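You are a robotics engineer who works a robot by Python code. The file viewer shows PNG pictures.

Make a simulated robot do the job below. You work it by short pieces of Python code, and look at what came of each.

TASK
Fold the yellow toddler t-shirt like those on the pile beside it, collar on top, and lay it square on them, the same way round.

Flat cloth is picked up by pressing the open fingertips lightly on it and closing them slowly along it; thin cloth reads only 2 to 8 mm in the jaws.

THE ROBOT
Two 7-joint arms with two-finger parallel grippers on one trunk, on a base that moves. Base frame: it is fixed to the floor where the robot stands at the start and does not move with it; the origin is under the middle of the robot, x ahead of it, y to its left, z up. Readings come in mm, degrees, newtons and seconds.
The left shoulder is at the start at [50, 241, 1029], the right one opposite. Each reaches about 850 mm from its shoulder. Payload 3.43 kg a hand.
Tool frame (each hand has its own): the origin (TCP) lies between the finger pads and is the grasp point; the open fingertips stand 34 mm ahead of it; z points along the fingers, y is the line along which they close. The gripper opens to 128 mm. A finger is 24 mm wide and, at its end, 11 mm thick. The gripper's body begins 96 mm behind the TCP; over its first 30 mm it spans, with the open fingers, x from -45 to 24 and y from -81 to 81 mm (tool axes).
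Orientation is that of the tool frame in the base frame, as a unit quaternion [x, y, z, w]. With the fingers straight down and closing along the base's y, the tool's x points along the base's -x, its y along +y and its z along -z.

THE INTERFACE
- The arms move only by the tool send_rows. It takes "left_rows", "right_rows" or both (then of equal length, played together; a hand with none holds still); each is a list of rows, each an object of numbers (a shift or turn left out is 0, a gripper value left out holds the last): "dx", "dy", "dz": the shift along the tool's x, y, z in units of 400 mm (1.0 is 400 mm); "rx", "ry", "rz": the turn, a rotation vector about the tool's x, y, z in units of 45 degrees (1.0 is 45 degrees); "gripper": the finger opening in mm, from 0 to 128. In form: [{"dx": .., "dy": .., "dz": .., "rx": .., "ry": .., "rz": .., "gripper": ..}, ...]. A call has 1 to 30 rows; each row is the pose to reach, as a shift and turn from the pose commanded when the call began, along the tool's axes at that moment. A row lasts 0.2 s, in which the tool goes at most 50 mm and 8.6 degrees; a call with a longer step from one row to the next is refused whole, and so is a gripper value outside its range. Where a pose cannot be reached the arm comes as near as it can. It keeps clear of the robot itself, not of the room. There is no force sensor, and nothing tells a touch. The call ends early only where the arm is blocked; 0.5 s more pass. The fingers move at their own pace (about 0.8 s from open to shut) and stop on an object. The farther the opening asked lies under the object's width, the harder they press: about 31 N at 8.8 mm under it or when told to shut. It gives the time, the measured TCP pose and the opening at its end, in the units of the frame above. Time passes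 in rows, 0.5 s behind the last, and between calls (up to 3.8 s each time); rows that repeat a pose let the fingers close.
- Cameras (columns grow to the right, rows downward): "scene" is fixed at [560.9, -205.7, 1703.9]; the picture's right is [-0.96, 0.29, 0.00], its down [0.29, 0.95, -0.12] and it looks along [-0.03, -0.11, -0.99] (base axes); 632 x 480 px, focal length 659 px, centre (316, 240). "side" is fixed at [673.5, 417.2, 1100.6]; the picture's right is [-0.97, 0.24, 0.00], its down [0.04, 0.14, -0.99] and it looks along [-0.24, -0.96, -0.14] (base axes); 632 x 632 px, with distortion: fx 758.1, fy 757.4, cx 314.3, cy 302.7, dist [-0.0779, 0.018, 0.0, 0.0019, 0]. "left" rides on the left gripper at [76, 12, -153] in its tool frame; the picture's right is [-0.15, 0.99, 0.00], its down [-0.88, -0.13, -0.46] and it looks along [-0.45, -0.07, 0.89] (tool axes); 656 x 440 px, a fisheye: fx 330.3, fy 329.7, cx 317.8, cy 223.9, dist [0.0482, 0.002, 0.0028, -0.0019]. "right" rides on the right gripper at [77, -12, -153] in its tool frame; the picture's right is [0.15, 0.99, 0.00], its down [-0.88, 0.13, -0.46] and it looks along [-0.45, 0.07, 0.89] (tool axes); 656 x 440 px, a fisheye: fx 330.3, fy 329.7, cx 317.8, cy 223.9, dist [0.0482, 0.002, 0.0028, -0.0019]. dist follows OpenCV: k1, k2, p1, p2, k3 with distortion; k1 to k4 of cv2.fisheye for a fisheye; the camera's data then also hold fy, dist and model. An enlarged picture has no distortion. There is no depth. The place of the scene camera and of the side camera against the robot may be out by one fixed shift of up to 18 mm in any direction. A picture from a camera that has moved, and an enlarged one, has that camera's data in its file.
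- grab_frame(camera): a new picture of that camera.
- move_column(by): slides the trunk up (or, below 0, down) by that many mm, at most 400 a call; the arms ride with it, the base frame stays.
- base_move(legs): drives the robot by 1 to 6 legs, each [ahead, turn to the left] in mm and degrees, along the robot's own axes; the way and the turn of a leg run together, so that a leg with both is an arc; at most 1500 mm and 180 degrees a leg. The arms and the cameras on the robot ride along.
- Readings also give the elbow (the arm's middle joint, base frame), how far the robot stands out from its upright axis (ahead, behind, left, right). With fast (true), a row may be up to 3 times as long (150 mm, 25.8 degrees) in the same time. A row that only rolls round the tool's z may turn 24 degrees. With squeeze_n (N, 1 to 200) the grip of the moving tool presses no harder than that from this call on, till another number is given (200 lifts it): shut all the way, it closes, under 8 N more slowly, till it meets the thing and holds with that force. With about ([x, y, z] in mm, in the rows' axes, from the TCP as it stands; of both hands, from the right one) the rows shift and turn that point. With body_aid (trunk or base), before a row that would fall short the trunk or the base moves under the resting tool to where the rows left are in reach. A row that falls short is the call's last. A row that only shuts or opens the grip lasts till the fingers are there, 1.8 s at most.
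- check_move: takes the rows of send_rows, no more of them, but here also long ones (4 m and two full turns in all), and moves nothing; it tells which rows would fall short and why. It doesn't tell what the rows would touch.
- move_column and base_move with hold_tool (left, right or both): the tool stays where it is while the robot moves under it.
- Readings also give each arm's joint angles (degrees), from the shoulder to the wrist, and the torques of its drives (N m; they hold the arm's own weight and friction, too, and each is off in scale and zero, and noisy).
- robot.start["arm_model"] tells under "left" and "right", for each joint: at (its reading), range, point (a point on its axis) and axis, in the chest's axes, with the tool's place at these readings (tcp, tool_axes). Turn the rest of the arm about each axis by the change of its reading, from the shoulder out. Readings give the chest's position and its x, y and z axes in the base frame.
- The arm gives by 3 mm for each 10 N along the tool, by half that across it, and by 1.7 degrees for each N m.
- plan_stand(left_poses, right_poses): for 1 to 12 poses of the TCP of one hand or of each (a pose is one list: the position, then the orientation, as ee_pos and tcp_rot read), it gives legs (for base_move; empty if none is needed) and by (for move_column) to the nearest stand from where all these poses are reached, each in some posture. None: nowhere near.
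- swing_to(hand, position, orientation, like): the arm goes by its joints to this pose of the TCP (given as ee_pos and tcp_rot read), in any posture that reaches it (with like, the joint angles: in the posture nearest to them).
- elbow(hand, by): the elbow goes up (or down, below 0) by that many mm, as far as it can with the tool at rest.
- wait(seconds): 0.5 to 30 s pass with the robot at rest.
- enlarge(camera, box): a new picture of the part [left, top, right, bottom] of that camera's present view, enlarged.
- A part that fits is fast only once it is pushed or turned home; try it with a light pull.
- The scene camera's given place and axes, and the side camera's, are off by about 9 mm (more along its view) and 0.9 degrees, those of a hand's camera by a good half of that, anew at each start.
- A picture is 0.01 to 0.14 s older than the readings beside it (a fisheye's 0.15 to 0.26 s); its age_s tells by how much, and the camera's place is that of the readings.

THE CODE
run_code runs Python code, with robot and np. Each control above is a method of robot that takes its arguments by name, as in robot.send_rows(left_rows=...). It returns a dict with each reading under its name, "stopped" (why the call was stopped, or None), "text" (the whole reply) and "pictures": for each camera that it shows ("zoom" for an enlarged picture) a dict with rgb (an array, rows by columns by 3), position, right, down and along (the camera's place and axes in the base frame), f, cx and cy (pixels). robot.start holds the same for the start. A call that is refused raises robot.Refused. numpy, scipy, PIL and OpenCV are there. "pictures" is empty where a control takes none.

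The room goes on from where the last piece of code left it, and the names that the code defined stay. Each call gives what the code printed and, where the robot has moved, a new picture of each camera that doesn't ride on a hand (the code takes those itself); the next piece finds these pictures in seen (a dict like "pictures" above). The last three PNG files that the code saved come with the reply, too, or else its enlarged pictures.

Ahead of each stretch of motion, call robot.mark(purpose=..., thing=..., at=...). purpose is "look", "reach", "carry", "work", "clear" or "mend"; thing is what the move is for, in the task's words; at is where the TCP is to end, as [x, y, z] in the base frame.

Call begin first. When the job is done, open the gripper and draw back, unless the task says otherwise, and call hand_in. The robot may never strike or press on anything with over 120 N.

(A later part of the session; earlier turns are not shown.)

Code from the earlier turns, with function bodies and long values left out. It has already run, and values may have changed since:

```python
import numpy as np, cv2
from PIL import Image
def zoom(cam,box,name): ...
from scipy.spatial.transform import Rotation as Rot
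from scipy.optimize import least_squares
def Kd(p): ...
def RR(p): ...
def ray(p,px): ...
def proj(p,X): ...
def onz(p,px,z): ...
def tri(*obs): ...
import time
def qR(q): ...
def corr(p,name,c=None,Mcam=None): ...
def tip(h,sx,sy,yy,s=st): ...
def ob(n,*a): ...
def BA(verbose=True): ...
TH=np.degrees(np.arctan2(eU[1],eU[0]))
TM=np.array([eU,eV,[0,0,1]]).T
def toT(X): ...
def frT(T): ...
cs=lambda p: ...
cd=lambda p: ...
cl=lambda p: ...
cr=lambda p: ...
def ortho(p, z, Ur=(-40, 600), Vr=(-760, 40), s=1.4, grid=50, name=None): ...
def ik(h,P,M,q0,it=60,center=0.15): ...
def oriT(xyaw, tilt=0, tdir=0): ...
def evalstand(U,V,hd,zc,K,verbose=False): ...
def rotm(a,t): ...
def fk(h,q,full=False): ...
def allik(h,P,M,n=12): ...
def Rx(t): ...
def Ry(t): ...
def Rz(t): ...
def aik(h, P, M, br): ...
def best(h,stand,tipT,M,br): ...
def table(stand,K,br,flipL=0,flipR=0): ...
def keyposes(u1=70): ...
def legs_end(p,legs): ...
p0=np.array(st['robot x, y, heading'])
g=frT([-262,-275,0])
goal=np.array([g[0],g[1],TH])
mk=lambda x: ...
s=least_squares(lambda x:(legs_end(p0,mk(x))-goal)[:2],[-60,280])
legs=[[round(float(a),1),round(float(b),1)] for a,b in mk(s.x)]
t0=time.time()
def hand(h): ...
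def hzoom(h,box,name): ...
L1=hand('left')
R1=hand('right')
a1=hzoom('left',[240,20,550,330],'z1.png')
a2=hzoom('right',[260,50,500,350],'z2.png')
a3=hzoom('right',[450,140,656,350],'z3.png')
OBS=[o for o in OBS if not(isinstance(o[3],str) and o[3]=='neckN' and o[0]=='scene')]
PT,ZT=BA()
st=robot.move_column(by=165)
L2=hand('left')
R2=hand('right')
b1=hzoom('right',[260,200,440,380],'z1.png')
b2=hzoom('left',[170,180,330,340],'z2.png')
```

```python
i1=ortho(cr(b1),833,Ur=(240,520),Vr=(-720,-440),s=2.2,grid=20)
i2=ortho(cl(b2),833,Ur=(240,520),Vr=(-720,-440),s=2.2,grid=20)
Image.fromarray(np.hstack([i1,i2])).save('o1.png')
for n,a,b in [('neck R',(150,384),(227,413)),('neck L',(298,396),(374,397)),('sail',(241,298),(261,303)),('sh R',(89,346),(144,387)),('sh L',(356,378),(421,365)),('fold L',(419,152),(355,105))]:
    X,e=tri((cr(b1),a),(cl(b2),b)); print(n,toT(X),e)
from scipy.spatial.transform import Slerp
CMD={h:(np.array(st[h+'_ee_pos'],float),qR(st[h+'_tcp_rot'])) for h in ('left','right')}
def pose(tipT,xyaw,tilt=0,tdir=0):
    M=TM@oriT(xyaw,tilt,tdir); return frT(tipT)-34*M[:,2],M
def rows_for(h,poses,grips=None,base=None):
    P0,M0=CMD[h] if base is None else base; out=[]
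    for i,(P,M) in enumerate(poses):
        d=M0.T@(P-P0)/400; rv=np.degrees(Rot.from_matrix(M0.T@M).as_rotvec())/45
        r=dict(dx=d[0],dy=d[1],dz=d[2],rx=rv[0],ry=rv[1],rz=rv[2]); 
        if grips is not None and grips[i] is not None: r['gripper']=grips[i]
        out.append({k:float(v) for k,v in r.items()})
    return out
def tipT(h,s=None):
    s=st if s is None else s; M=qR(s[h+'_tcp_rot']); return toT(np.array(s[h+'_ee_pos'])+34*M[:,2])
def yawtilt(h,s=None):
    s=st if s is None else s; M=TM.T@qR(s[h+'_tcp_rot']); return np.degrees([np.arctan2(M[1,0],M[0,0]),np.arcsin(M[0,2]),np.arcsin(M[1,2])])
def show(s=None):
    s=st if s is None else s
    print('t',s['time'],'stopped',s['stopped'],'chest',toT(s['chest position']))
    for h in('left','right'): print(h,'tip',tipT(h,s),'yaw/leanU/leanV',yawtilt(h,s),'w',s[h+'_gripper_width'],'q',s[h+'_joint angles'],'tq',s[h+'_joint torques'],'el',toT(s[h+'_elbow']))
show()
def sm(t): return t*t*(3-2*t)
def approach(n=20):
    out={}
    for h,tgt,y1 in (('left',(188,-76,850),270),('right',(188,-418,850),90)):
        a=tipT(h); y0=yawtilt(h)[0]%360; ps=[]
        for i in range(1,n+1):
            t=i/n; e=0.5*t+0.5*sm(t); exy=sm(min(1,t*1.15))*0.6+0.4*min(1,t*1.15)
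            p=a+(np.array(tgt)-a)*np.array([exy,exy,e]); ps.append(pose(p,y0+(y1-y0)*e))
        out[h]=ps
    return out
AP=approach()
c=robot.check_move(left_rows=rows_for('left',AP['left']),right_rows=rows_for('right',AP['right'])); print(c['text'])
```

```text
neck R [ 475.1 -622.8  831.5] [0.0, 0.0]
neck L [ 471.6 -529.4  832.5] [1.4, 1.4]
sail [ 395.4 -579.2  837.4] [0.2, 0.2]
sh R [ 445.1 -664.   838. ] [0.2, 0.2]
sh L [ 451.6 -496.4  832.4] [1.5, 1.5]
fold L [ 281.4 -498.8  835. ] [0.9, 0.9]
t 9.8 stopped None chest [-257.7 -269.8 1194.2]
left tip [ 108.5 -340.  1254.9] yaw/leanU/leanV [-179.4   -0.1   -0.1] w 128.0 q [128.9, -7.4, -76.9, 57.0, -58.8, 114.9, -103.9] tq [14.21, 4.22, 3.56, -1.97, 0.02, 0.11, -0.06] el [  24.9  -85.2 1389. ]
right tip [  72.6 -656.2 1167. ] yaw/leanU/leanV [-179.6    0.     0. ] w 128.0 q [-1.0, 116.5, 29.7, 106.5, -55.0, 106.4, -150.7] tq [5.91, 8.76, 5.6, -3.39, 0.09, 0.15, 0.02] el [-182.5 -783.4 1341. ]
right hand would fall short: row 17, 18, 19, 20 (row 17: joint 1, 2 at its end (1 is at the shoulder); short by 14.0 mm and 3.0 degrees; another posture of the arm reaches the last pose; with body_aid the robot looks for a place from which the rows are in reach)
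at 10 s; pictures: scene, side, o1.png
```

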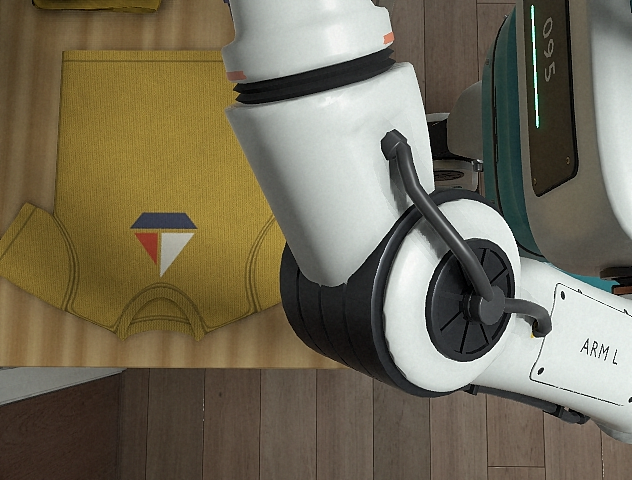

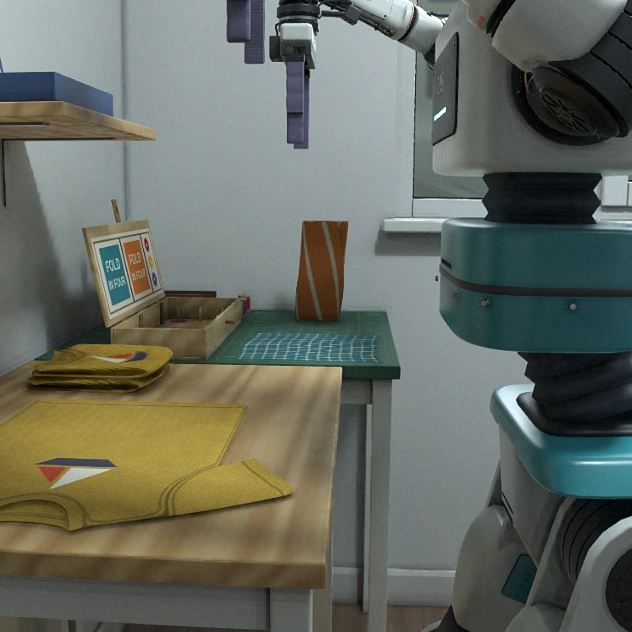

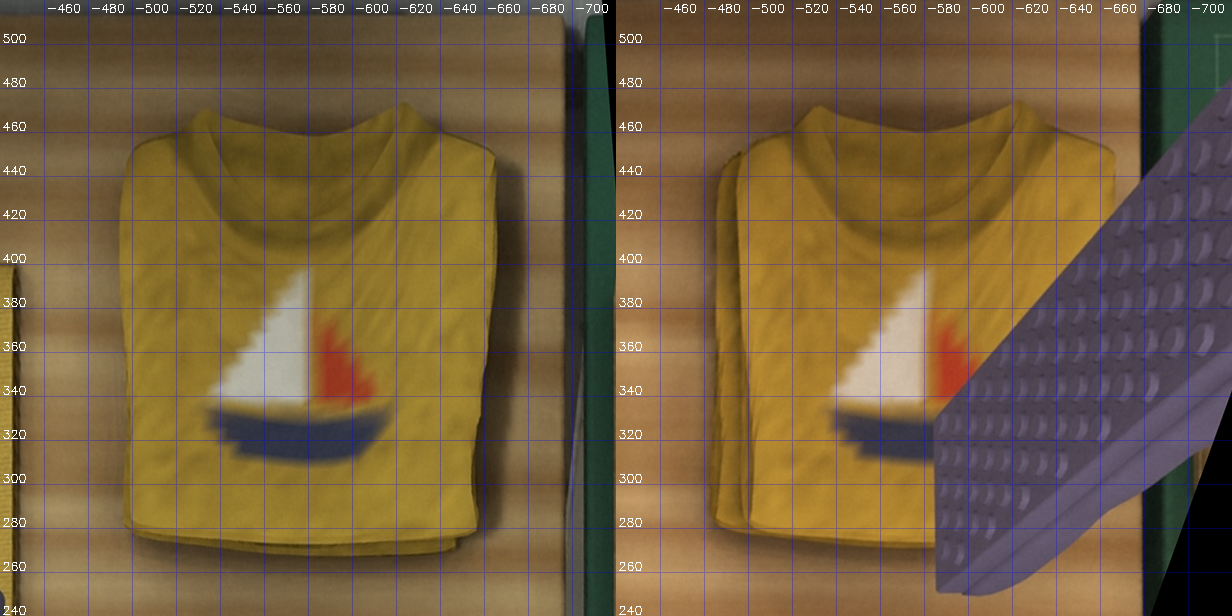

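```python
def stand_now():
    c=toT(st['chest position']); return (c[0],c[1],st['robot x, y, heading'][2]-TH,c[2])
SN=stand_now(); print(SN)
def fkT(h,q,stand=None):
    U,V,hd,zc=stand or SN; Rb=Rz(np.radians(hd)); P,M,pts,_=fk(h,q,True); o=np.array([U,V,zc])
    return Rb@P+o,Rb@M,pts@Rb.T+o
for xy,br in ((90,1),(-90,-1),(-90,1)):
    m,q=best('right',SN,(188,-418,880),oriT(xy),br); print(xy,br,m,q)
    q0=np.array(st['right_joint angles']); A=fkT('right',q0)[0];B=fkT('right',q)[0]
    for t in np.linspace(0,1,9):
        P,M,pts=fkT('right',q0+(q-q0)*t); u=np.clip((P-A)@(B-A)/((B-A)@(B-A)),0,1)
        print('   ',P.round(0),'off',round(np.linalg.norm(P-A-u*(B-A))),'el',pts[3].round(0))
for br in (1,-1):
  print('branch',br)
  for hd in (-18,-24,-30,-36):
    for zc in (1120,1194):
        print(hd,zc,[[int(best(h,(SN[0],SN[1],hd,zc),(u,v,z),oriT(xy,tl),br)[0]) for (u,z,tl) in ((455,1010,62),(380,930,58),(300,848,55),(300,848,42),(250,880,45))] for h,v,xy in (('left',-510,90),('right',-648,-90))])
```

```text
(np.float64(-257.7066393736825), np.float64(-269.7632153742572), np.float64(0.5425860149104018), np.float64(1194.2))
90 1 38.333152706553946 [  96.6   36.9 -106.4  104.2  -87.8   76.7  -23.2]
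    [  73. -657. 1201.] off 0 el [-183. -783. 1341.]
    [  78. -689. 1154.] off 55 el [-201. -806. 1289.]
    [  93. -689. 1097.] off 91 el [-198. -819. 1233.]
    [ 115. -657. 1043.] off 101 el [-173. -819. 1184.]
    [ 140. -600. 1000.] off 86 el [-130. -809. 1150.]
    [ 159. -532.  969.] off 53 el [ -78. -788. 1135.]
    [ 169. -470.  947.] off 19 el [ -24. -758. 1143.]
    [ 175. -428.  928.] off 7 el [  22. -721. 1172.]
    [ 188. -418.  914.] off 0 el [  55. -679. 1218.]
-90 -1 38.333152706553946 [  96.6   36.9 -106.4  104.2   92.2  -76.7  -23.2]
    [  73. -657. 1201.] off 0 el [-183. -783. 1341.]
    [ 110. -583. 1201.] off 61 el [-201. -806. 1289.]
    [ 166. -545. 1258.] off 147 el [-198. -819. 1233.]
    [ 238. -556. 1304.] off 217 el [-173. -819. 1184.]
    [ 321. -565. 1283.] off 268 el [-130. -809. 1150.]
    [ 383. -521. 1195.] off 288 el [ -78. -788. 1135.]
    [ 379. -437. 1074.] off 239 el [ -24. -758. 1143.]
    [ 299. -385.  966.] off 127 el [  22. -721. 1172.]
    [ 188. -418.  914.] off 0 el [  55. -679. 1218.]
-90 1 17.82318080547256 [ 113.8   29.2 -129.2  104.2  -74.1   60.1  154. ]
    [  73. -657. 1201.] off 0 el [-183. -783. 1341.]
    [  81. -681. 1149.] off 52 el [-203. -808. 1283.]
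    [ 102. -666. 1091.] off 78 el [-195. -820. 1223.]
    [ 130. -612. 1041.] off 69 el [-160. -817. 1173.]
    [ 154. -535. 1006.] off 33 el [-107. -801. 1146.]
    [ 163. -455.  981.] off 14 el [ -47. -774. 1147.]
    [ 160. -398.  956.] off 47 el [   6. -737. 1176.]
    [ 163. -382.  928.] off 46 el [  43. -693. 1228.]
    [ 188. -418.  914.] off 0 el [  55. -646. 1295.]
branch 1
-18 1120 [[3, 9, 11, 9, 11], [41, 28, 16, 38, 31]]
-18 1194 [[3, 9, 9, 9, 11], [32, 18, 9, 30, 23]]
-24 1120 [[8, 15, 18, 16, 18], [43, 32, 18, 41, 36]]
-24 1194 [[10, 16, 15, 16, 18], [40, 22, 11, 35, 26]]
-30 1120 [[13, 19, 23, 21, 23], [32, 37, 21, 45, 39]]
-30 1194 [[15, 22, 22, 23, 23], [31, 27, 14, 40, 30]]
-36 1120 [[17, 21, 23, 24, 26], [18, 36, 25, 41, 42]]
-36 1194 [[18, 23, 24, 26, 26], [17, 34, 18, 39, 35]]
branch -1
-18 1120 [[12, 14, 13, 14, 13], [54, 53, 39, 46, 31]]
-18 1194 [[11, 13, 11, 13, 12], [54, 57, 46, 51, 35]]
-24 1120 [[22, 23, 19, 22, 18], [43, 56, 45, 53, 37]]
-24 1194 [[22, 22, 19, 21, 18], [43, 54, 52, 58, 41]]
-30 1120 [[31, 28, 23, 28, 23], [32, 46, 52, 51, 43]]
-30 1194 [[31, 28, 22, 28, 23], [31, 44, 54, 49, 47]]
-36 1120 [[30, 26, 23, 29, 26], [18, 36, 48, 41, 50]]
-36 1194 [[31, 27, 24, 30, 26], [17, 34, 45, 39, 51]]
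at 10 s; pictures: none, as the robot has not moved
```

```python
def send(L=None,R=None,gl=None,gr=None,**kw):
    global st
    a={}
    if L is not None: a['left_rows']=rows_for('left',L,gl)
    if R is not None: a['right_rows']=rows_for('right',R,gr)
    st=robot.send_rows(**a,**kw)
    for h,p in(('left',L),('right',R)):
        if p is not None:
            CMD[h]=p[-1]
            e=np.linalg.norm(np.array(st[h+'_ee_pos'])-p[-1][0])
            if e>3 or st['stopped']: print('!!',h,'off by',round(e,1),st['stopped'],st['text'][:300])
    return st
def chk(L=None,R=None):
    a={}
    if L is not None: a['left_rows']=rows_for('left',L)
    if R is not None: a['right_rows']=rows_for('right',R)
    return robot.check_move(**a)['text']
def sync(h): CMD[h]=(np.array(st[h+'_ee_pos'],float),qR(st[h+'_tcp_rot']))
ZT=800.
UF=190.
def approachL(n=17):
    a=tipT('left'); y0=yawtilt('left')[0]%360; tgt=np.array((UF,-76,850)); ps=[]
    for i in range(1,n+1):
        t=i/n; e=0.5*t+0.5*sm(t); exy=sm(min(1,t*1.15))*0.6+0.4*min(1,t*1.15)
        ps.append(pose(a+(tgt-a)*np.array([exy,exy,e]),y0+(270-y0)*e))
    return ps
Lp=approachL(); print(max(np.linalg.norm(Lp[i+1][0]-Lp[i][0]) for i in range(len(Lp)-1)), chk(L=Lp))
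robot.mark(purpose='reach',thing='yellow toddler t-shirt, near fold line at the shoulder',at=Lp[-1][0].round(0).tolist())
send(L=Lp,gl=[max(50,128-7*(i+1)) for i in range(len(Lp))]); show()
P,M=pose((UF,-418,885),90)
robot.mark(purpose='reach',thing='yellow toddler t-shirt, near fold line at the hem',at=P.round(0).tolist())
try:
    st=robot.swing_to(hand='right',position=P.tolist(),orientation=Rot.from_matrix(M).as_quat().tolist(),like=[88,36,-96,104,-95,83,-26]); CMD['right']=(P,M); show()
except robot.Refused as e: print('refused',e)
L3=hand('left');R3=hand('right')
Image.fromarray(np.vstack([L3['rgb'],R3['rgb']])).save('h.png')
```

```text
38.201543985827804 every row is in reach
t 13.8 stopped None chest [-257.8 -269.7 1193.7]
left tip [190.  -76.  851.1] yaw/leanU/leanV [-90.2  -0.2  -0.1] w 50.9 q [104.1, 37.9, -122.1, 103.2, -83.5, 65.0, -30.2] tq [15.88, -0.96, 4.62, -0.35, -0.11, -0.01, 0.03] el [  37.5  151.5 1246. ]
right tip [  72.5 -656.2 1167.8] yaw/leanU/leanV [-179.6    0.     0. ] w 128.0 q [-1.0, 116.7, 29.8, 106.4, -54.9, 106.5, -150.8] tq [5.39, 8.48, 5.47, -3.21, -0.01, 0.07, 0.05] el [-182.7 -782.4 1341. ]
t 18.2 stopped None chest [-257.9 -269.6 1194.2]
left tip [189.9 -76.  851.3] yaw/leanU/leanV [-90.2  -0.2  -0.1] w 50.9 q [104.1, 37.9, -122.1, 103.2, -83.5, 65.0, -30.2] tq [16.23, -0.25, 4.58, -0.47, -0.07, 0.02, 0.0] el [  37.5  151.5 1246. ]
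right tip [ 190.4 -417.9  885. ] yaw/leanU/leanV [90.   0.1  0.1] w 128.0 q [87.3, 38.3, -93.7, 103.8, -93.4, 85.2, -23.7] tq [11.92, -0.28, 7.14, 0.11, 0.12, -0.01, 0.01] el [  51.5 -683.7 1181. ]
at 18 s; pictures: scene, side, h.png
```

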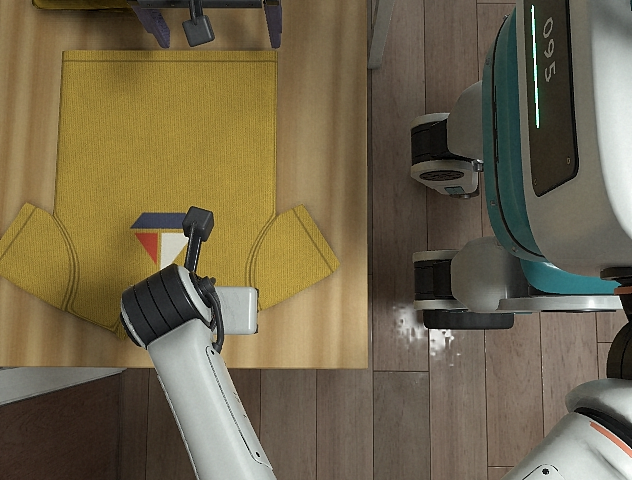

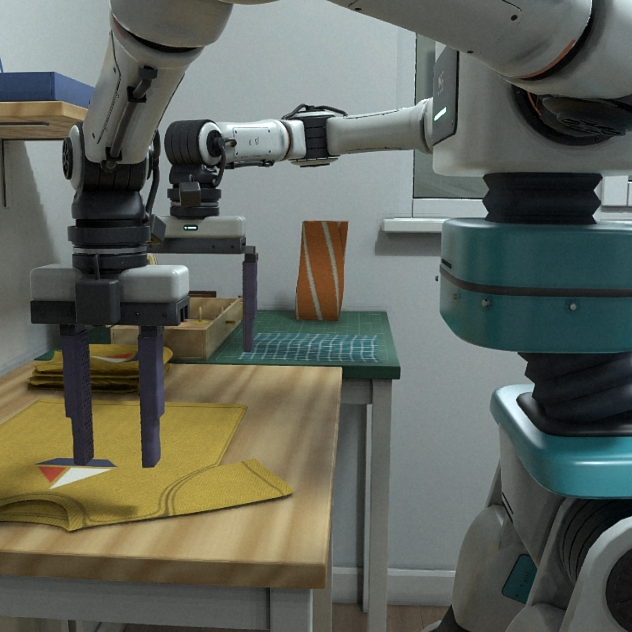

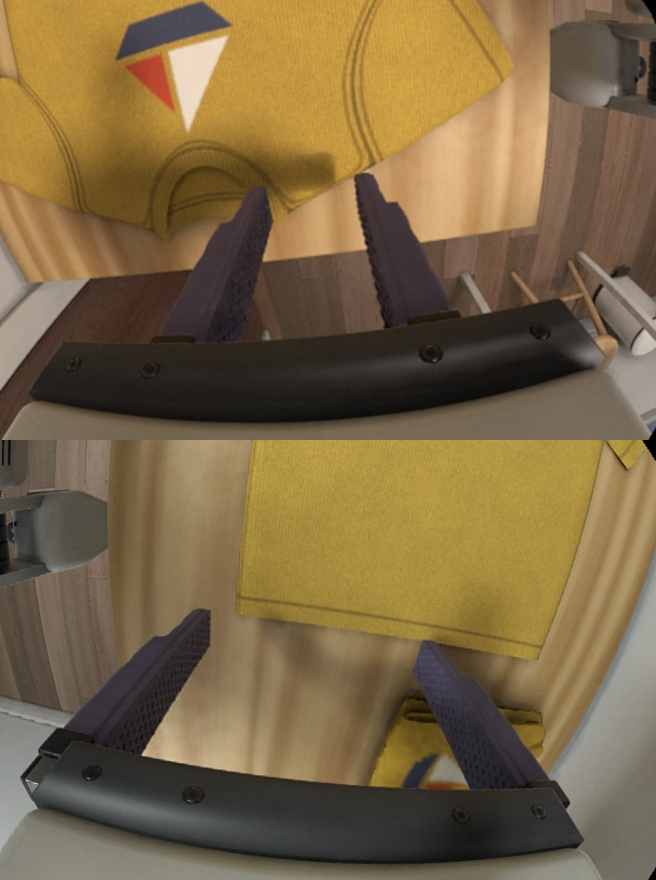

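```python
c1=hzoom('left',[100,0,400,260],'z1.png')
c2=hzoom('right',[220,30,560,260],'z2.png')
for n in ('sail','sailW','hullN','hullF','shN','slvT'): print(n,proj(cl(c1),PT[n]),proj(cl(L3),PT[n]))
for n in ('hemN','hemF'): print(n,proj(cr(c2),PT[n]),proj(cr(R3),PT[n]))
i1=ortho(cl(L3),805,Ur=(0,450),Vr=(-230,0),s=2,grid=20)
i2=ortho(cr(R3),805,Ur=(0,450),Vr=(-500,-270),s=2,grid=20)
Image.fromarray(np.hstack([i1,i2])).save('o1.png')
```

```text
sail [[259.7 396.7]] [[186.8 139.8]]
sailW [[323.6 206. ]] [[227.2  42.5]]
hullN [[329.5 184.3]] [[231.1  32.7]]
hullF [[ 82.2 227.8]] [[115.   66.7]]
shN [[585.3 456.8]] [[371.7 170.7]]
slvT [[875.  255.9]] [[510.1  77.1]]
hemN [[ 37.7 408.9]] [[233.6 170.1]]
hemF [[543.  479.7]] [[537.  216.9]]
at 18 s; pictures: z1.png, z2.png, o1.png
```

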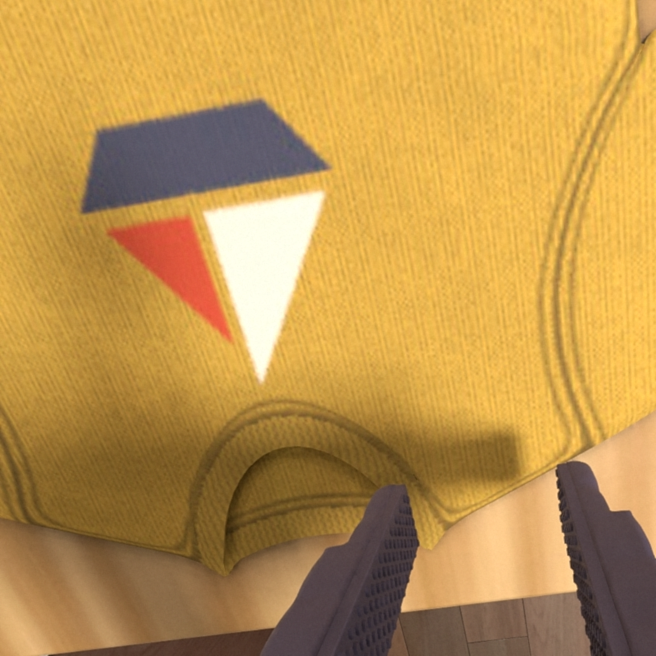

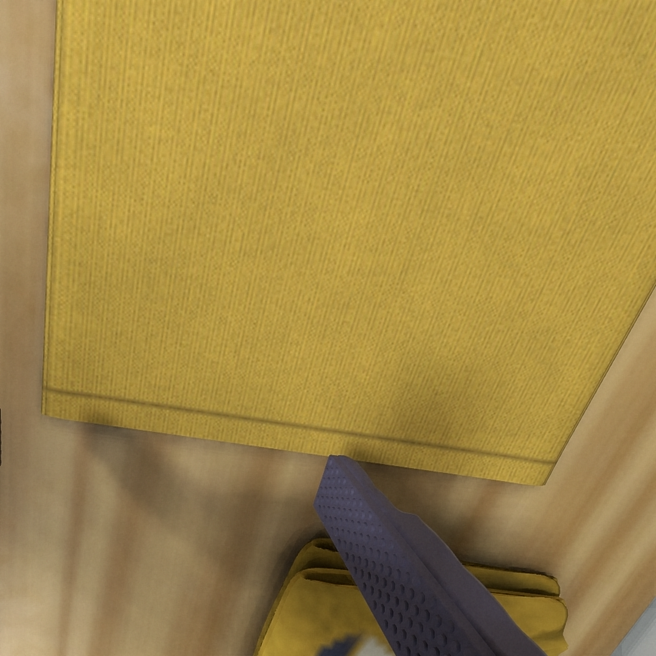

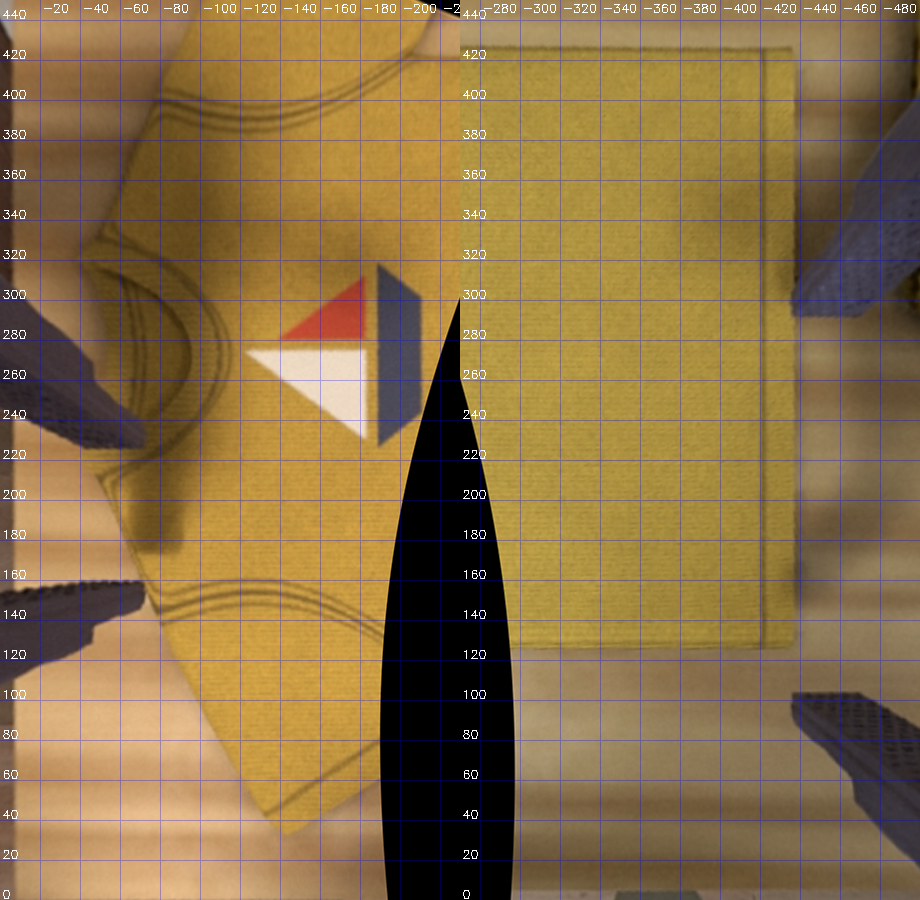

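```python
ob('sail',('left',c1,(262,387)));ob('sailW',('left',c1,(326,191)));ob('hullN',('left',c1,(332,168)));ob('hullF',('left',c1,(81,213)))
ob('slvT',('left',L3,(514,70)));ob('tabNL',('left',L3,(537,227)))
ob('hemN',('right',c2,(42,414)));ob('hemF',('right',c2,(545,485)))
ob('hemF',('right',b1,(455,326)),('left',b2,(521,287)))
OBS=[o for o in OBS if not(isinstance(o[3],str) and ((o[3]=='shN' and o[0]=='right') or (o[3]=='slvL' and o[0]=='left') or o[3]=='pit'))]
PT,zt=BA()
for k,v in PT.items(): print(k,toT(v))
c3=zoom('side',[40,390,200,490],'z1.png')
for sy in(-1,1):
    print('L in hand cam',proj(cl(c1),tip('left',1,sy,25.4,st)),'side',proj(cd(c3),[tip('left',-1,sy,25.4,st),tip('left',-1,sy,36.4,st)]).ravel())
    print('R in hand cam',proj(cr(c2),[tip('right',1,sy,64,st),tip('right',-1,sy,64,st)]).ravel())
```

```text
scene [9.53, -10.91, -21.15, -0.3, -0.56, -0.1]
side [9.14, -9.82, -7.09, 0.11, 0.16, -0.06]
left [0.14, -0.39, 4.5, 0.27, 0.03, -0.56]
right [-1.1, -1.24, 3.99, -0.41, 0.02, -0.19]
zt 800.4277455754811 1.5230240061935088 cost 29.93295312566287
  res right slvT [-3.1 -0.5]
  res side [ 326.6 -314.7 1002.9] [1.7 0.3]
  res left shN [ 0.3 -1.7]
  res left tabNL [-1.9 -1.3]
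  res right hemF [0.3 2.2]
hemF [ 423.9 -436.7  805.4]
hemN [ 124.9 -436.4  804.5]
hullF [ 320.1 -187.4  806.1]
hullN [ 228.6 -187.5  805.9]
neckN [224.4 -36.6 804.2]
sail [ 276.6 -120.7  806.4]
sailW [ 232.5 -181.5  805.9]
shN [146.6 -75.9 804.2]
slvL [  86.5 -222.6  807.4]
slvT [  37.1 -138.1  805. ]
tabNL [  0.4  -3.2 800.5]
tabNR [   1.  -700.4  800. ]
L in hand cam [[413.  480.8]] side [187.9 426.9 140.7 425.9]
R in hand cam [  3.8 406.    3.8 462.9]
L in hand cam [[558.3 461.7]] side [407.  431.6 454.7 432.6]
R in hand cam [326.6 451.  310.  502.9]
at 18 s; pictures: z1.png
```

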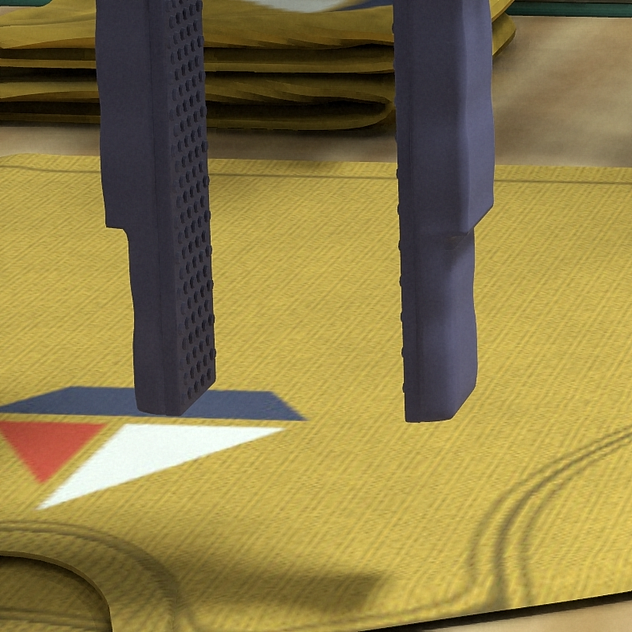

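```python
for sy,px in ((-1,(182,416)),(1,(405,421))): ob(tip('left',-1,sy,25.4,st),('side',c3,px))
ob(tip('left',1,1,25.4,st),('left',c1,(557,464)))
ob(tip('right',1,1,64,st),('right',c2,(330,456)),); ob(tip('right',-1,1,64,st),('right',c2,(314,505)))
PT,zt=BA()
for k in ('hemN','hemF','shN','sail'): print(k,toT(PT[k]))
VL,VR=-80.,-421.
def line(a,b,n,ease=True):
    a=np.array(a,float);b=np.array(b,float); return [a+(b-a)*(np.sin(np.pi/2*(i/n)) if ease else i/n) for i in range(1,n+1)]
robot.mark(purpose='reach',thing='yellow toddler t-shirt, near fold line',at=pose((UF,VL,801),270)[0].round(0).tolist())
Lp=[pose(p,270) for p in line((UF,-76,850),(UF,VL,801),8)]
Rp=[pose(p,90) for p in line((UF,-418,885),(UF,VR,801),8)]
send(Lp,Rp,None,[100,75,50]+[50]*5); show()
c4=zoom('side',[40,440,200,540],'z1.png')
c5=hzoom('right',[240,120,420,260],'z2.png')
```

```text
scene [9.52, -11.51, -22.12, -0.26, -0.54, -0.08]
side [9.4, -8.86, -7.91, 0.15, 0.29, -0.04]
left [-0.01, -0.07, 6.18, 0.3, 0.08, -0.57]
right [-1.13, -1.69, 5.67, -0.43, 0.05, -0.2]
zt 798.6129633971215 1.0035568278203209 cost 32.09235822282188
  res right slvT [-2.8 -0.5]
  res side [ 326.6 -314.7 1002.9] [ 1.6 -0.2]
  res left shN [ 0.3 -1.7]
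  res right sail [ 0.1 -1.5]
  res left tabNL [-1.6 -1.2]
  res right hemF [0.4 2.4]
hemN [ 124.6 -436.5  802.8]
hemF [ 423.8 -436.8  803.4]
shN [146.4 -75.9 802.4]
sail [ 276.6 -120.6  804.4]
t 20.3 stopped None chest [-258.3 -269.6 1194.2]
left tip [189.6 -79.2 802.7] yaw/leanU/leanV [-90.4  -0.1  -0.1] w 49.9 q [98.1, 35.6, -123.6, 100.2, -88.0, 60.4, -28.8] tq [16.25, -0.28, 4.27, -0.23, 0.03, 0.04, 0.0] el [  49.   141.5 1220. ]
right tip [ 190.1 -420.7  802.6] yaw/leanU/leanV [90.  -0.2 -0. ] w 49.6 q [78.9, 36.8, -97.8, 99.6, -101.3, 77.5, -24.7] tq [11.01, -0.35, 5.51, 0.83, -0.05, -0.26, 0.07] el [  50.6 -677.7 1142. ]
at 20 s; pictures: scene, side, z1.png, z2.png
```

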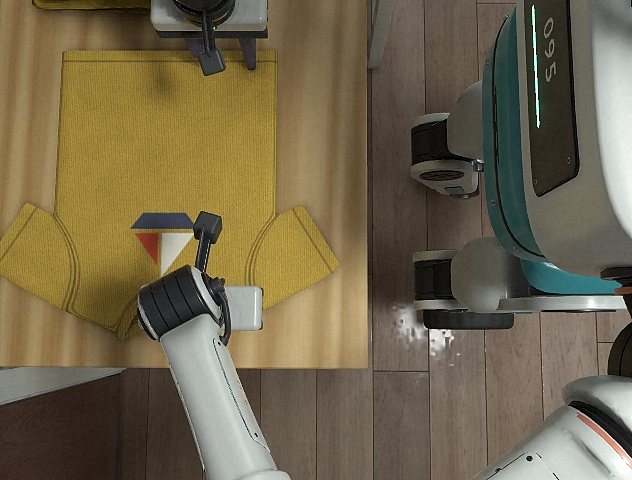

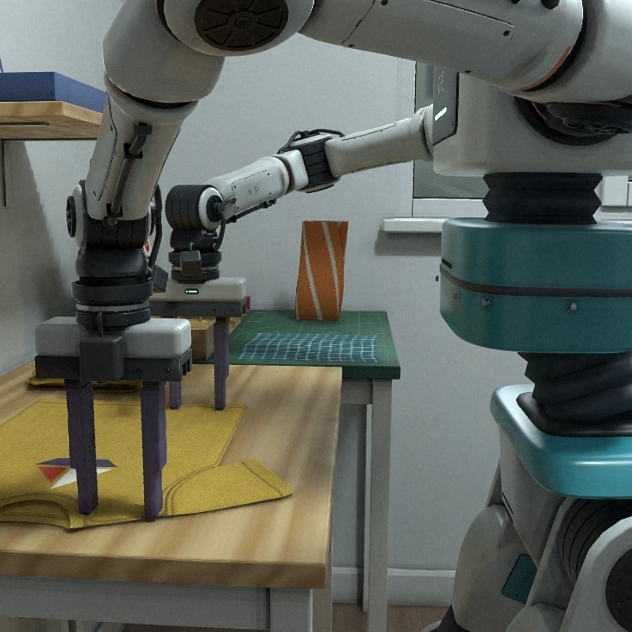

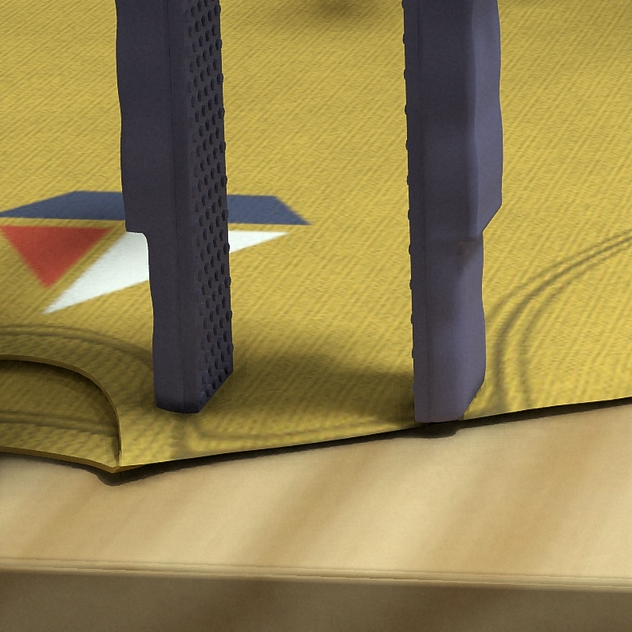

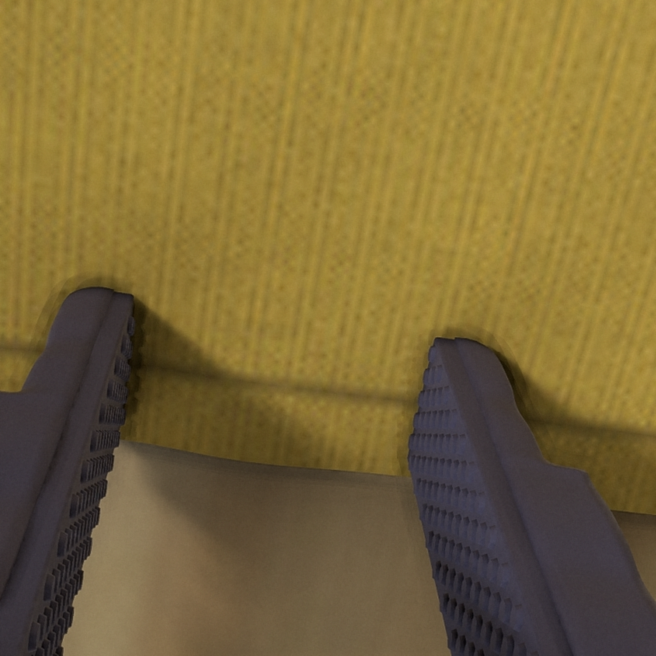

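```python
robot.mark(purpose='work',thing='pinch the near fold line of the yellow t-shirt',at=pose((UF,VL,798),270)[0].round(0).tolist())
send([pose((UF,VL,797.5),270)],[pose((UF,VR,797.5),90)]); show()
g=[45,40,35,30,25,20,15,10,5,0,0]
send([pose((UF,VL,797.5),270)]*len(g),[pose((UF,VR,797.5),90)]*len(g),g,g); show()
c4=zoom('side',[40,440,200,540],'z1.png')
c5=hzoom('right',[220,120,440,280],'z2.png')
c6=zoom('side',[130,350,280,450],'z3.png')
```

```text
!! left off by 4.5 None time: 20.9
left_ee_pos: [691.9, -266.7, 835.9]
left_tcp_rot: [-0.59, 0.807, -0.001, 0.0]
left_gripper_width: 49.9
left_joint angles: [99.0, 35.1, -125.1, 100.2, -87.4, 59.2, -28.7]
left_joint torques: [13.33, -0.47, 3.64, 0.16, 0.02, -0.06, 0.0]
left_elbow: [624.0, -16.0, 1223.0]
right_ee_pos: [590.
!! right off by 4.9 None time: 20.9
left_ee_pos: [691.9, -266.7, 835.9]
left_tcp_rot: [-0.59, 0.807, -0.001, 0.0]
left_gripper_width: 49.9
left_joint angles: [99.0, 35.1, -125.1, 100.2, -87.4, 59.2, -28.7]
left_joint torques: [13.33, -0.47, 3.64, 0.16, 0.02, -0.06, 0.0]
left_elbow: [624.0, -16.0, 1223.0]
right_ee_pos: [590.
t 20.9 stopped None chest [-259.4 -269.9 1193.5]
left tip [189.6 -79.3 801.9] yaw/leanU/leanV [-90.2   0.1  -0.1] w 49.9 q [99.0, 35.1, -125.1, 100.2, -87.4, 59.2, -28.7] tq [13.33, -0.47, 3.64, 0.16, 0.02, -0.06, 0.0] el [  49.6  139.6 1223. ]
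right tip [ 190.2 -420.7  802.4] yaw/leanU/leanV [90.   0.2  0. ] w 49.6 q [78.9, 36.8, -97.8, 99.6, -101.4, 77.5, -24.8] tq [9.06, -0.55, 4.16, 0.3, -0.06, -0.43, 0.01] el [  51.6 -677.4 1141. ]
!! left off by 4.5 None time: 29.6
left_ee_pos: [692.2, -267.6, 836.0]
left_tcp_rot: [-0.592, 0.806, -0.002, 0.003]
left_gripper_width: 6.4
left_joint angles: [99.1, 34.9, -125.1, 100.5, -87.9, 59.3, -27.8]
left_joint torques: [13.59, -0.21, 3.1, -0.18, 0.04, 0.21, 0.0]
left_elbow: [624.0, -17.0, 1223.0]
right_ee_pos: [590
!! right off by 5.2 None time: 29.6
left_ee_pos: [692.2, -267.6, 836.0]
left_tcp_rot: [-0.592, 0.806, -0.002, 0.003]
left_gripper_width: 6.4
left_joint angles: [99.1, 34.9, -125.1, 100.5, -87.9, 59.3, -27.8]
left_joint torques: [13.59, -0.21, 3.1, -0.18, 0.04, 0.21, 0.0]
left_elbow: [624.0, -17.0, 1223.0]
right_ee_pos: [590
t 29.6 stopped None chest [-258.8 -269.8 1193.3]
left tip [190.3 -79.9 802. ] yaw/leanU/leanV [-90.    0.4   0.1] w 6.4 q [99.1, 34.9, -125.1, 100.5, -87.9, 59.3, -27.8] tq [13.59, -0.21, 3.1, -0.18, 0.04, 0.21, 0.0] el [  49.9  138.6 1223. ]
right tip [ 190.8 -419.7  802.5] yaw/leanU/leanV [90.2  0.1  0.2] w 6.4 q [78.9, 36.9, -97.6, 99.7, -101.4, 77.3, -24.9] tq [8.6, 0.36, 3.41, 0.54, 0.03, -0.07, 0.03] el [  50.6 -677.7 1141. ]
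at 30 s; pictures: scene, side, z1.png, z2.png, z3.png
```

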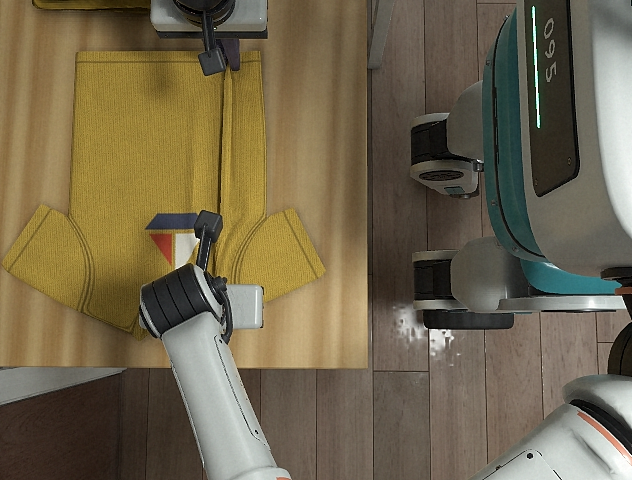

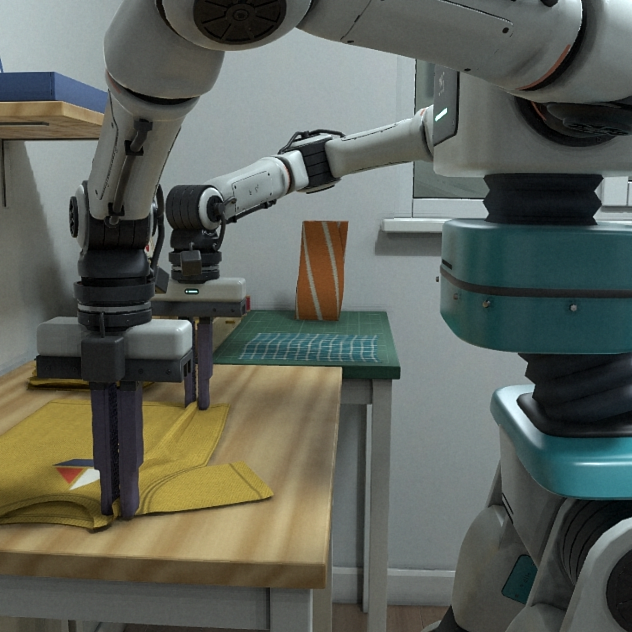

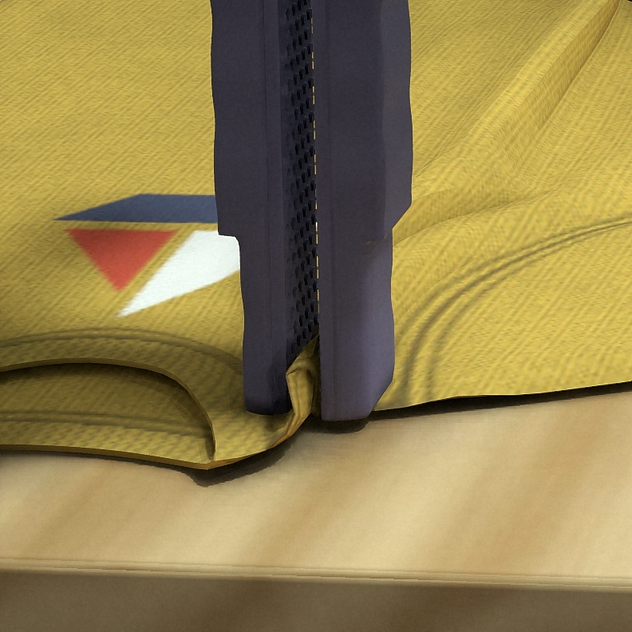

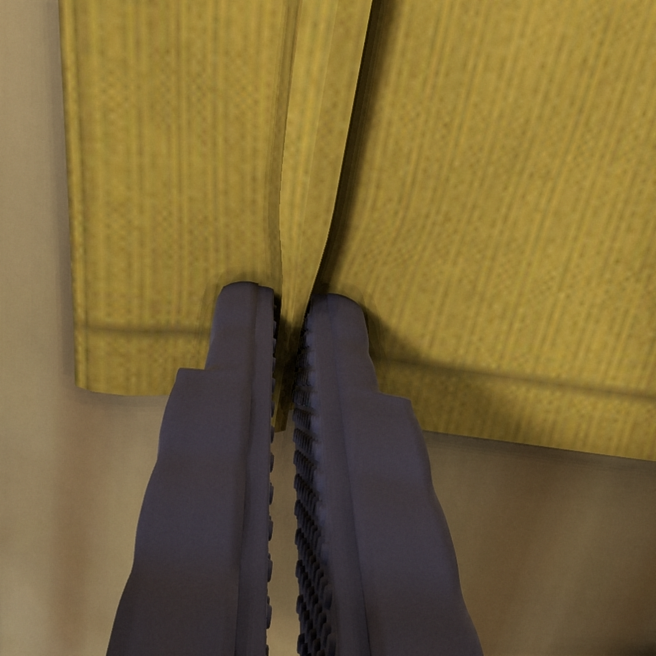

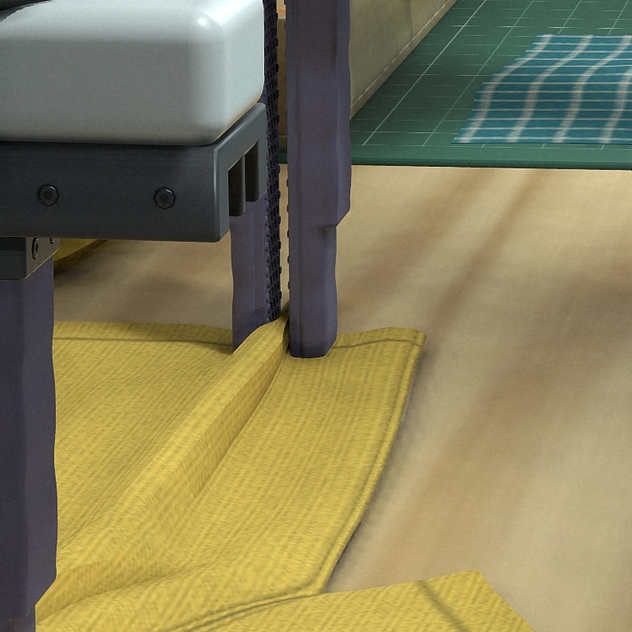

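```python
def send(L=None,R=None,gl=None,gr=None,**kw):
    global st
    a={}
    if L is not None: a['left_rows']=rows_for('left',L,gl)
    if R is not None: a['right_rows']=rows_for('right',R,gr)
    st=robot.send_rows(**a,**kw)
    for h,p in(('left',L),('right',R)):
        if p is not None:
            CMD[h]=p[-1]
            e=np.linalg.norm(np.array(st[h+'_ee_pos'])-p[-1][0])
            if e>3 or st['stopped']: print('!!',h,'off by',round(e,1),st['stopped'])
    t=st['text']
    if not t.startswith('time'): print(t[:t.find('time:')])
    return st
n=10;Lp=[];Rp=[]
for i in range(1,n+1):
    t=i/n; e=0.4*t+0.6*sm(t); z=797.5+(955-797.5)*e; u=UF+40*e**1.5
    Lp.append(pose((u,VL+1*e,z),270,5*e)); Rp.append(pose((u,VR-1*e,z),90,5*e))
print(chk(Lp,Rp))
robot.mark(purpose='work',thing='fold the near side of the yellow t-shirt under',at=Lp[-1][0].round(0).tolist())
send(Lp,Rp); show()
c4=zoom('side',[0,300,280,580],'z1.png')
L4=hand('left');R4=hand('right')
Image.fromarray(np.vstack([L4['rgb'],R4['rgb']])).save('h.png')
```

```text
every row is in reach
t 32.1 stopped None chest [-257.7 -269.7 1194.4]
left tip [229.7 -79.1 956.7] yaw/leanU/leanV [-90.3   5.1  -0.1] w 4.2 q [114.5, 38.0, -116.8, 100.7, -77.1, 73.2, -33.8] tq [16.75, -0.57, 4.77, -1.28, -0.24, 0.01, 0.03] el [  23.9  151.4 1292. ]
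right tip [ 230.1 -421.6  955.2] yaw/leanU/leanV [90.1  4.8  0. ] w 3.5 q [93.9, 37.4, -89.7, 99.9, -90.8, 89.9, -27.0] tq [13.07, -0.18, 7.11, -0.42, -0.19, 0.14, 0.06] el [  54.4 -679.7 1212. ]
at 32 s; pictures: scene, side, z1.png, h.png
```

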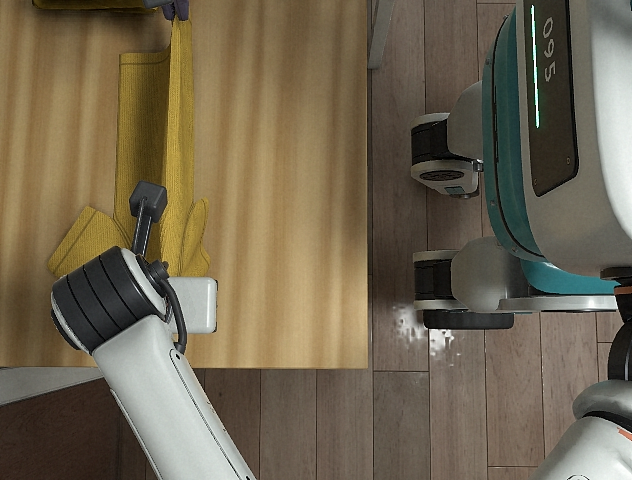

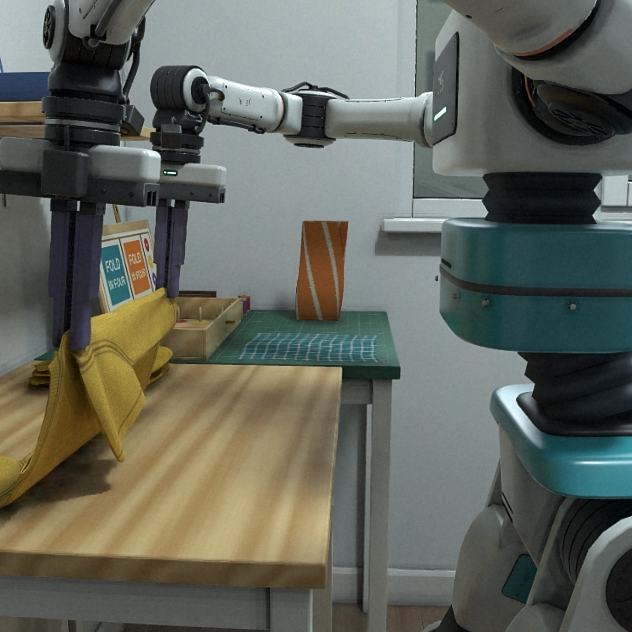

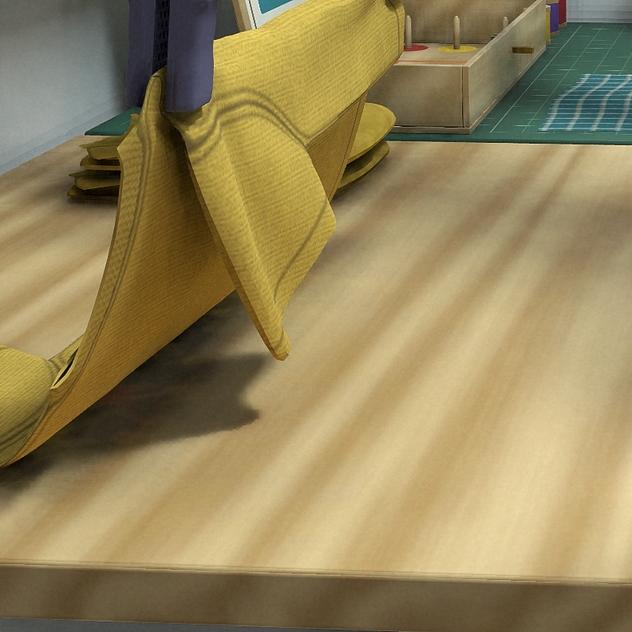

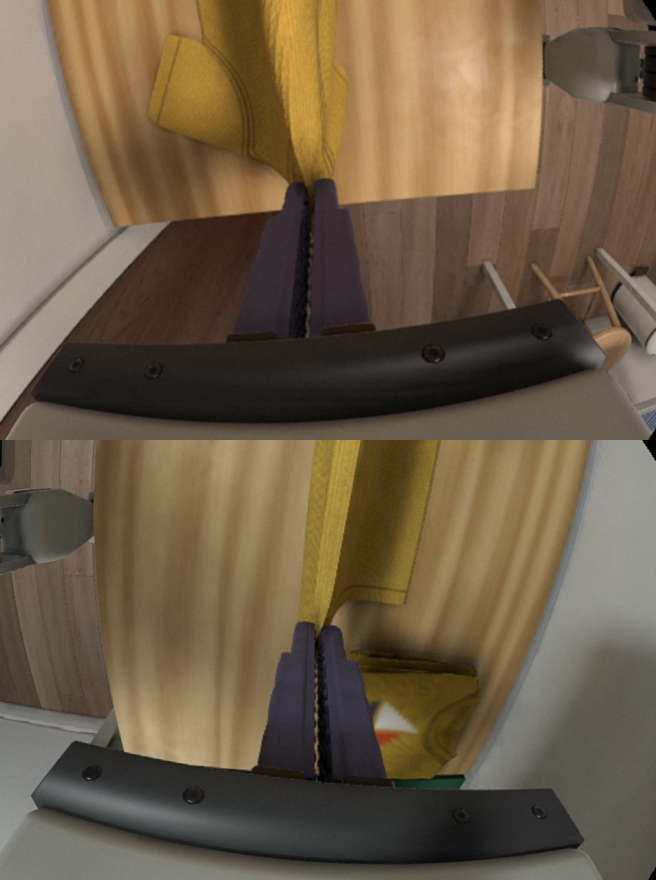

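```python
from scipy.interpolate import PchipInterpolator
def spline(way,n,ease=0.5,w=None):
    way=np.array(way,float); w=np.ones(way.shape[1]) if w is None else np.array(w)
    s=np.r_[0,np.cumsum(np.linalg.norm(np.diff(way,axis=0)*w,axis=1))]; f=PchipInterpolator(s/s[-1],way)
    return [f((1-ease)*i/n+ease*sm(i/n)) for i in range(1,n+1)]
W=spline([(230,955,5),(235,940,20),(228,927,28),(200,907,30),(165,872,30),(130,835,27),(110,815,23),(90,808,20)],18,0.4,w=(1,1,2))
Lp=[pose((u,VL+1,z),270,t) for u,z,t in W]; Rp=[pose((u,VR-1,z),90,t) for u,z,t in W]
c=chk(Lp,Rp); print(c)
if c.startswith('every'):
    robot.mark(purpose='work',thing='fold the near side of the yellow t-shirt under',at=Lp[-1][0].round(0).tolist())
    send(Lp,Rp); show()
    c4=zoom('side',[60,350,340,580],'z1.png')
    L4=hand('left');R4=hand('right')
    Image.fromarray(np.vstack([L4['rgb'],R4['rgb']])).save('h.png')
```

```text
every row is in reach
t 36.5 stopped None chest [-257.8 -269.6 1193.5]
left tip [ 89.8 -78.9 809.3] yaw/leanU/leanV [-90.   19.9  -0.2] w 4.2 q [91.6, 48.4, -126.0, 139.1, -138.2, 70.3, 13.1] tq [11.42, 0.61, 2.87, 1.55, -0.28, 0.09, -0.02] el [   6.   195.1 1188. ]
right tip [  90.1 -421.6  809.2] yaw/leanU/leanV [90.2 20.2 -0.1] w 3.5 q [75.2, 45.0, -108.4, 137.8, -139.0, 82.7, 10.8] tq [8.25, 0.51, 3.68, 2.36, 0.12, 0.22, 0.08] el [  20.  -713.5 1128. ]
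at 37 s; pictures: scene, side, z1.png, h.png
```

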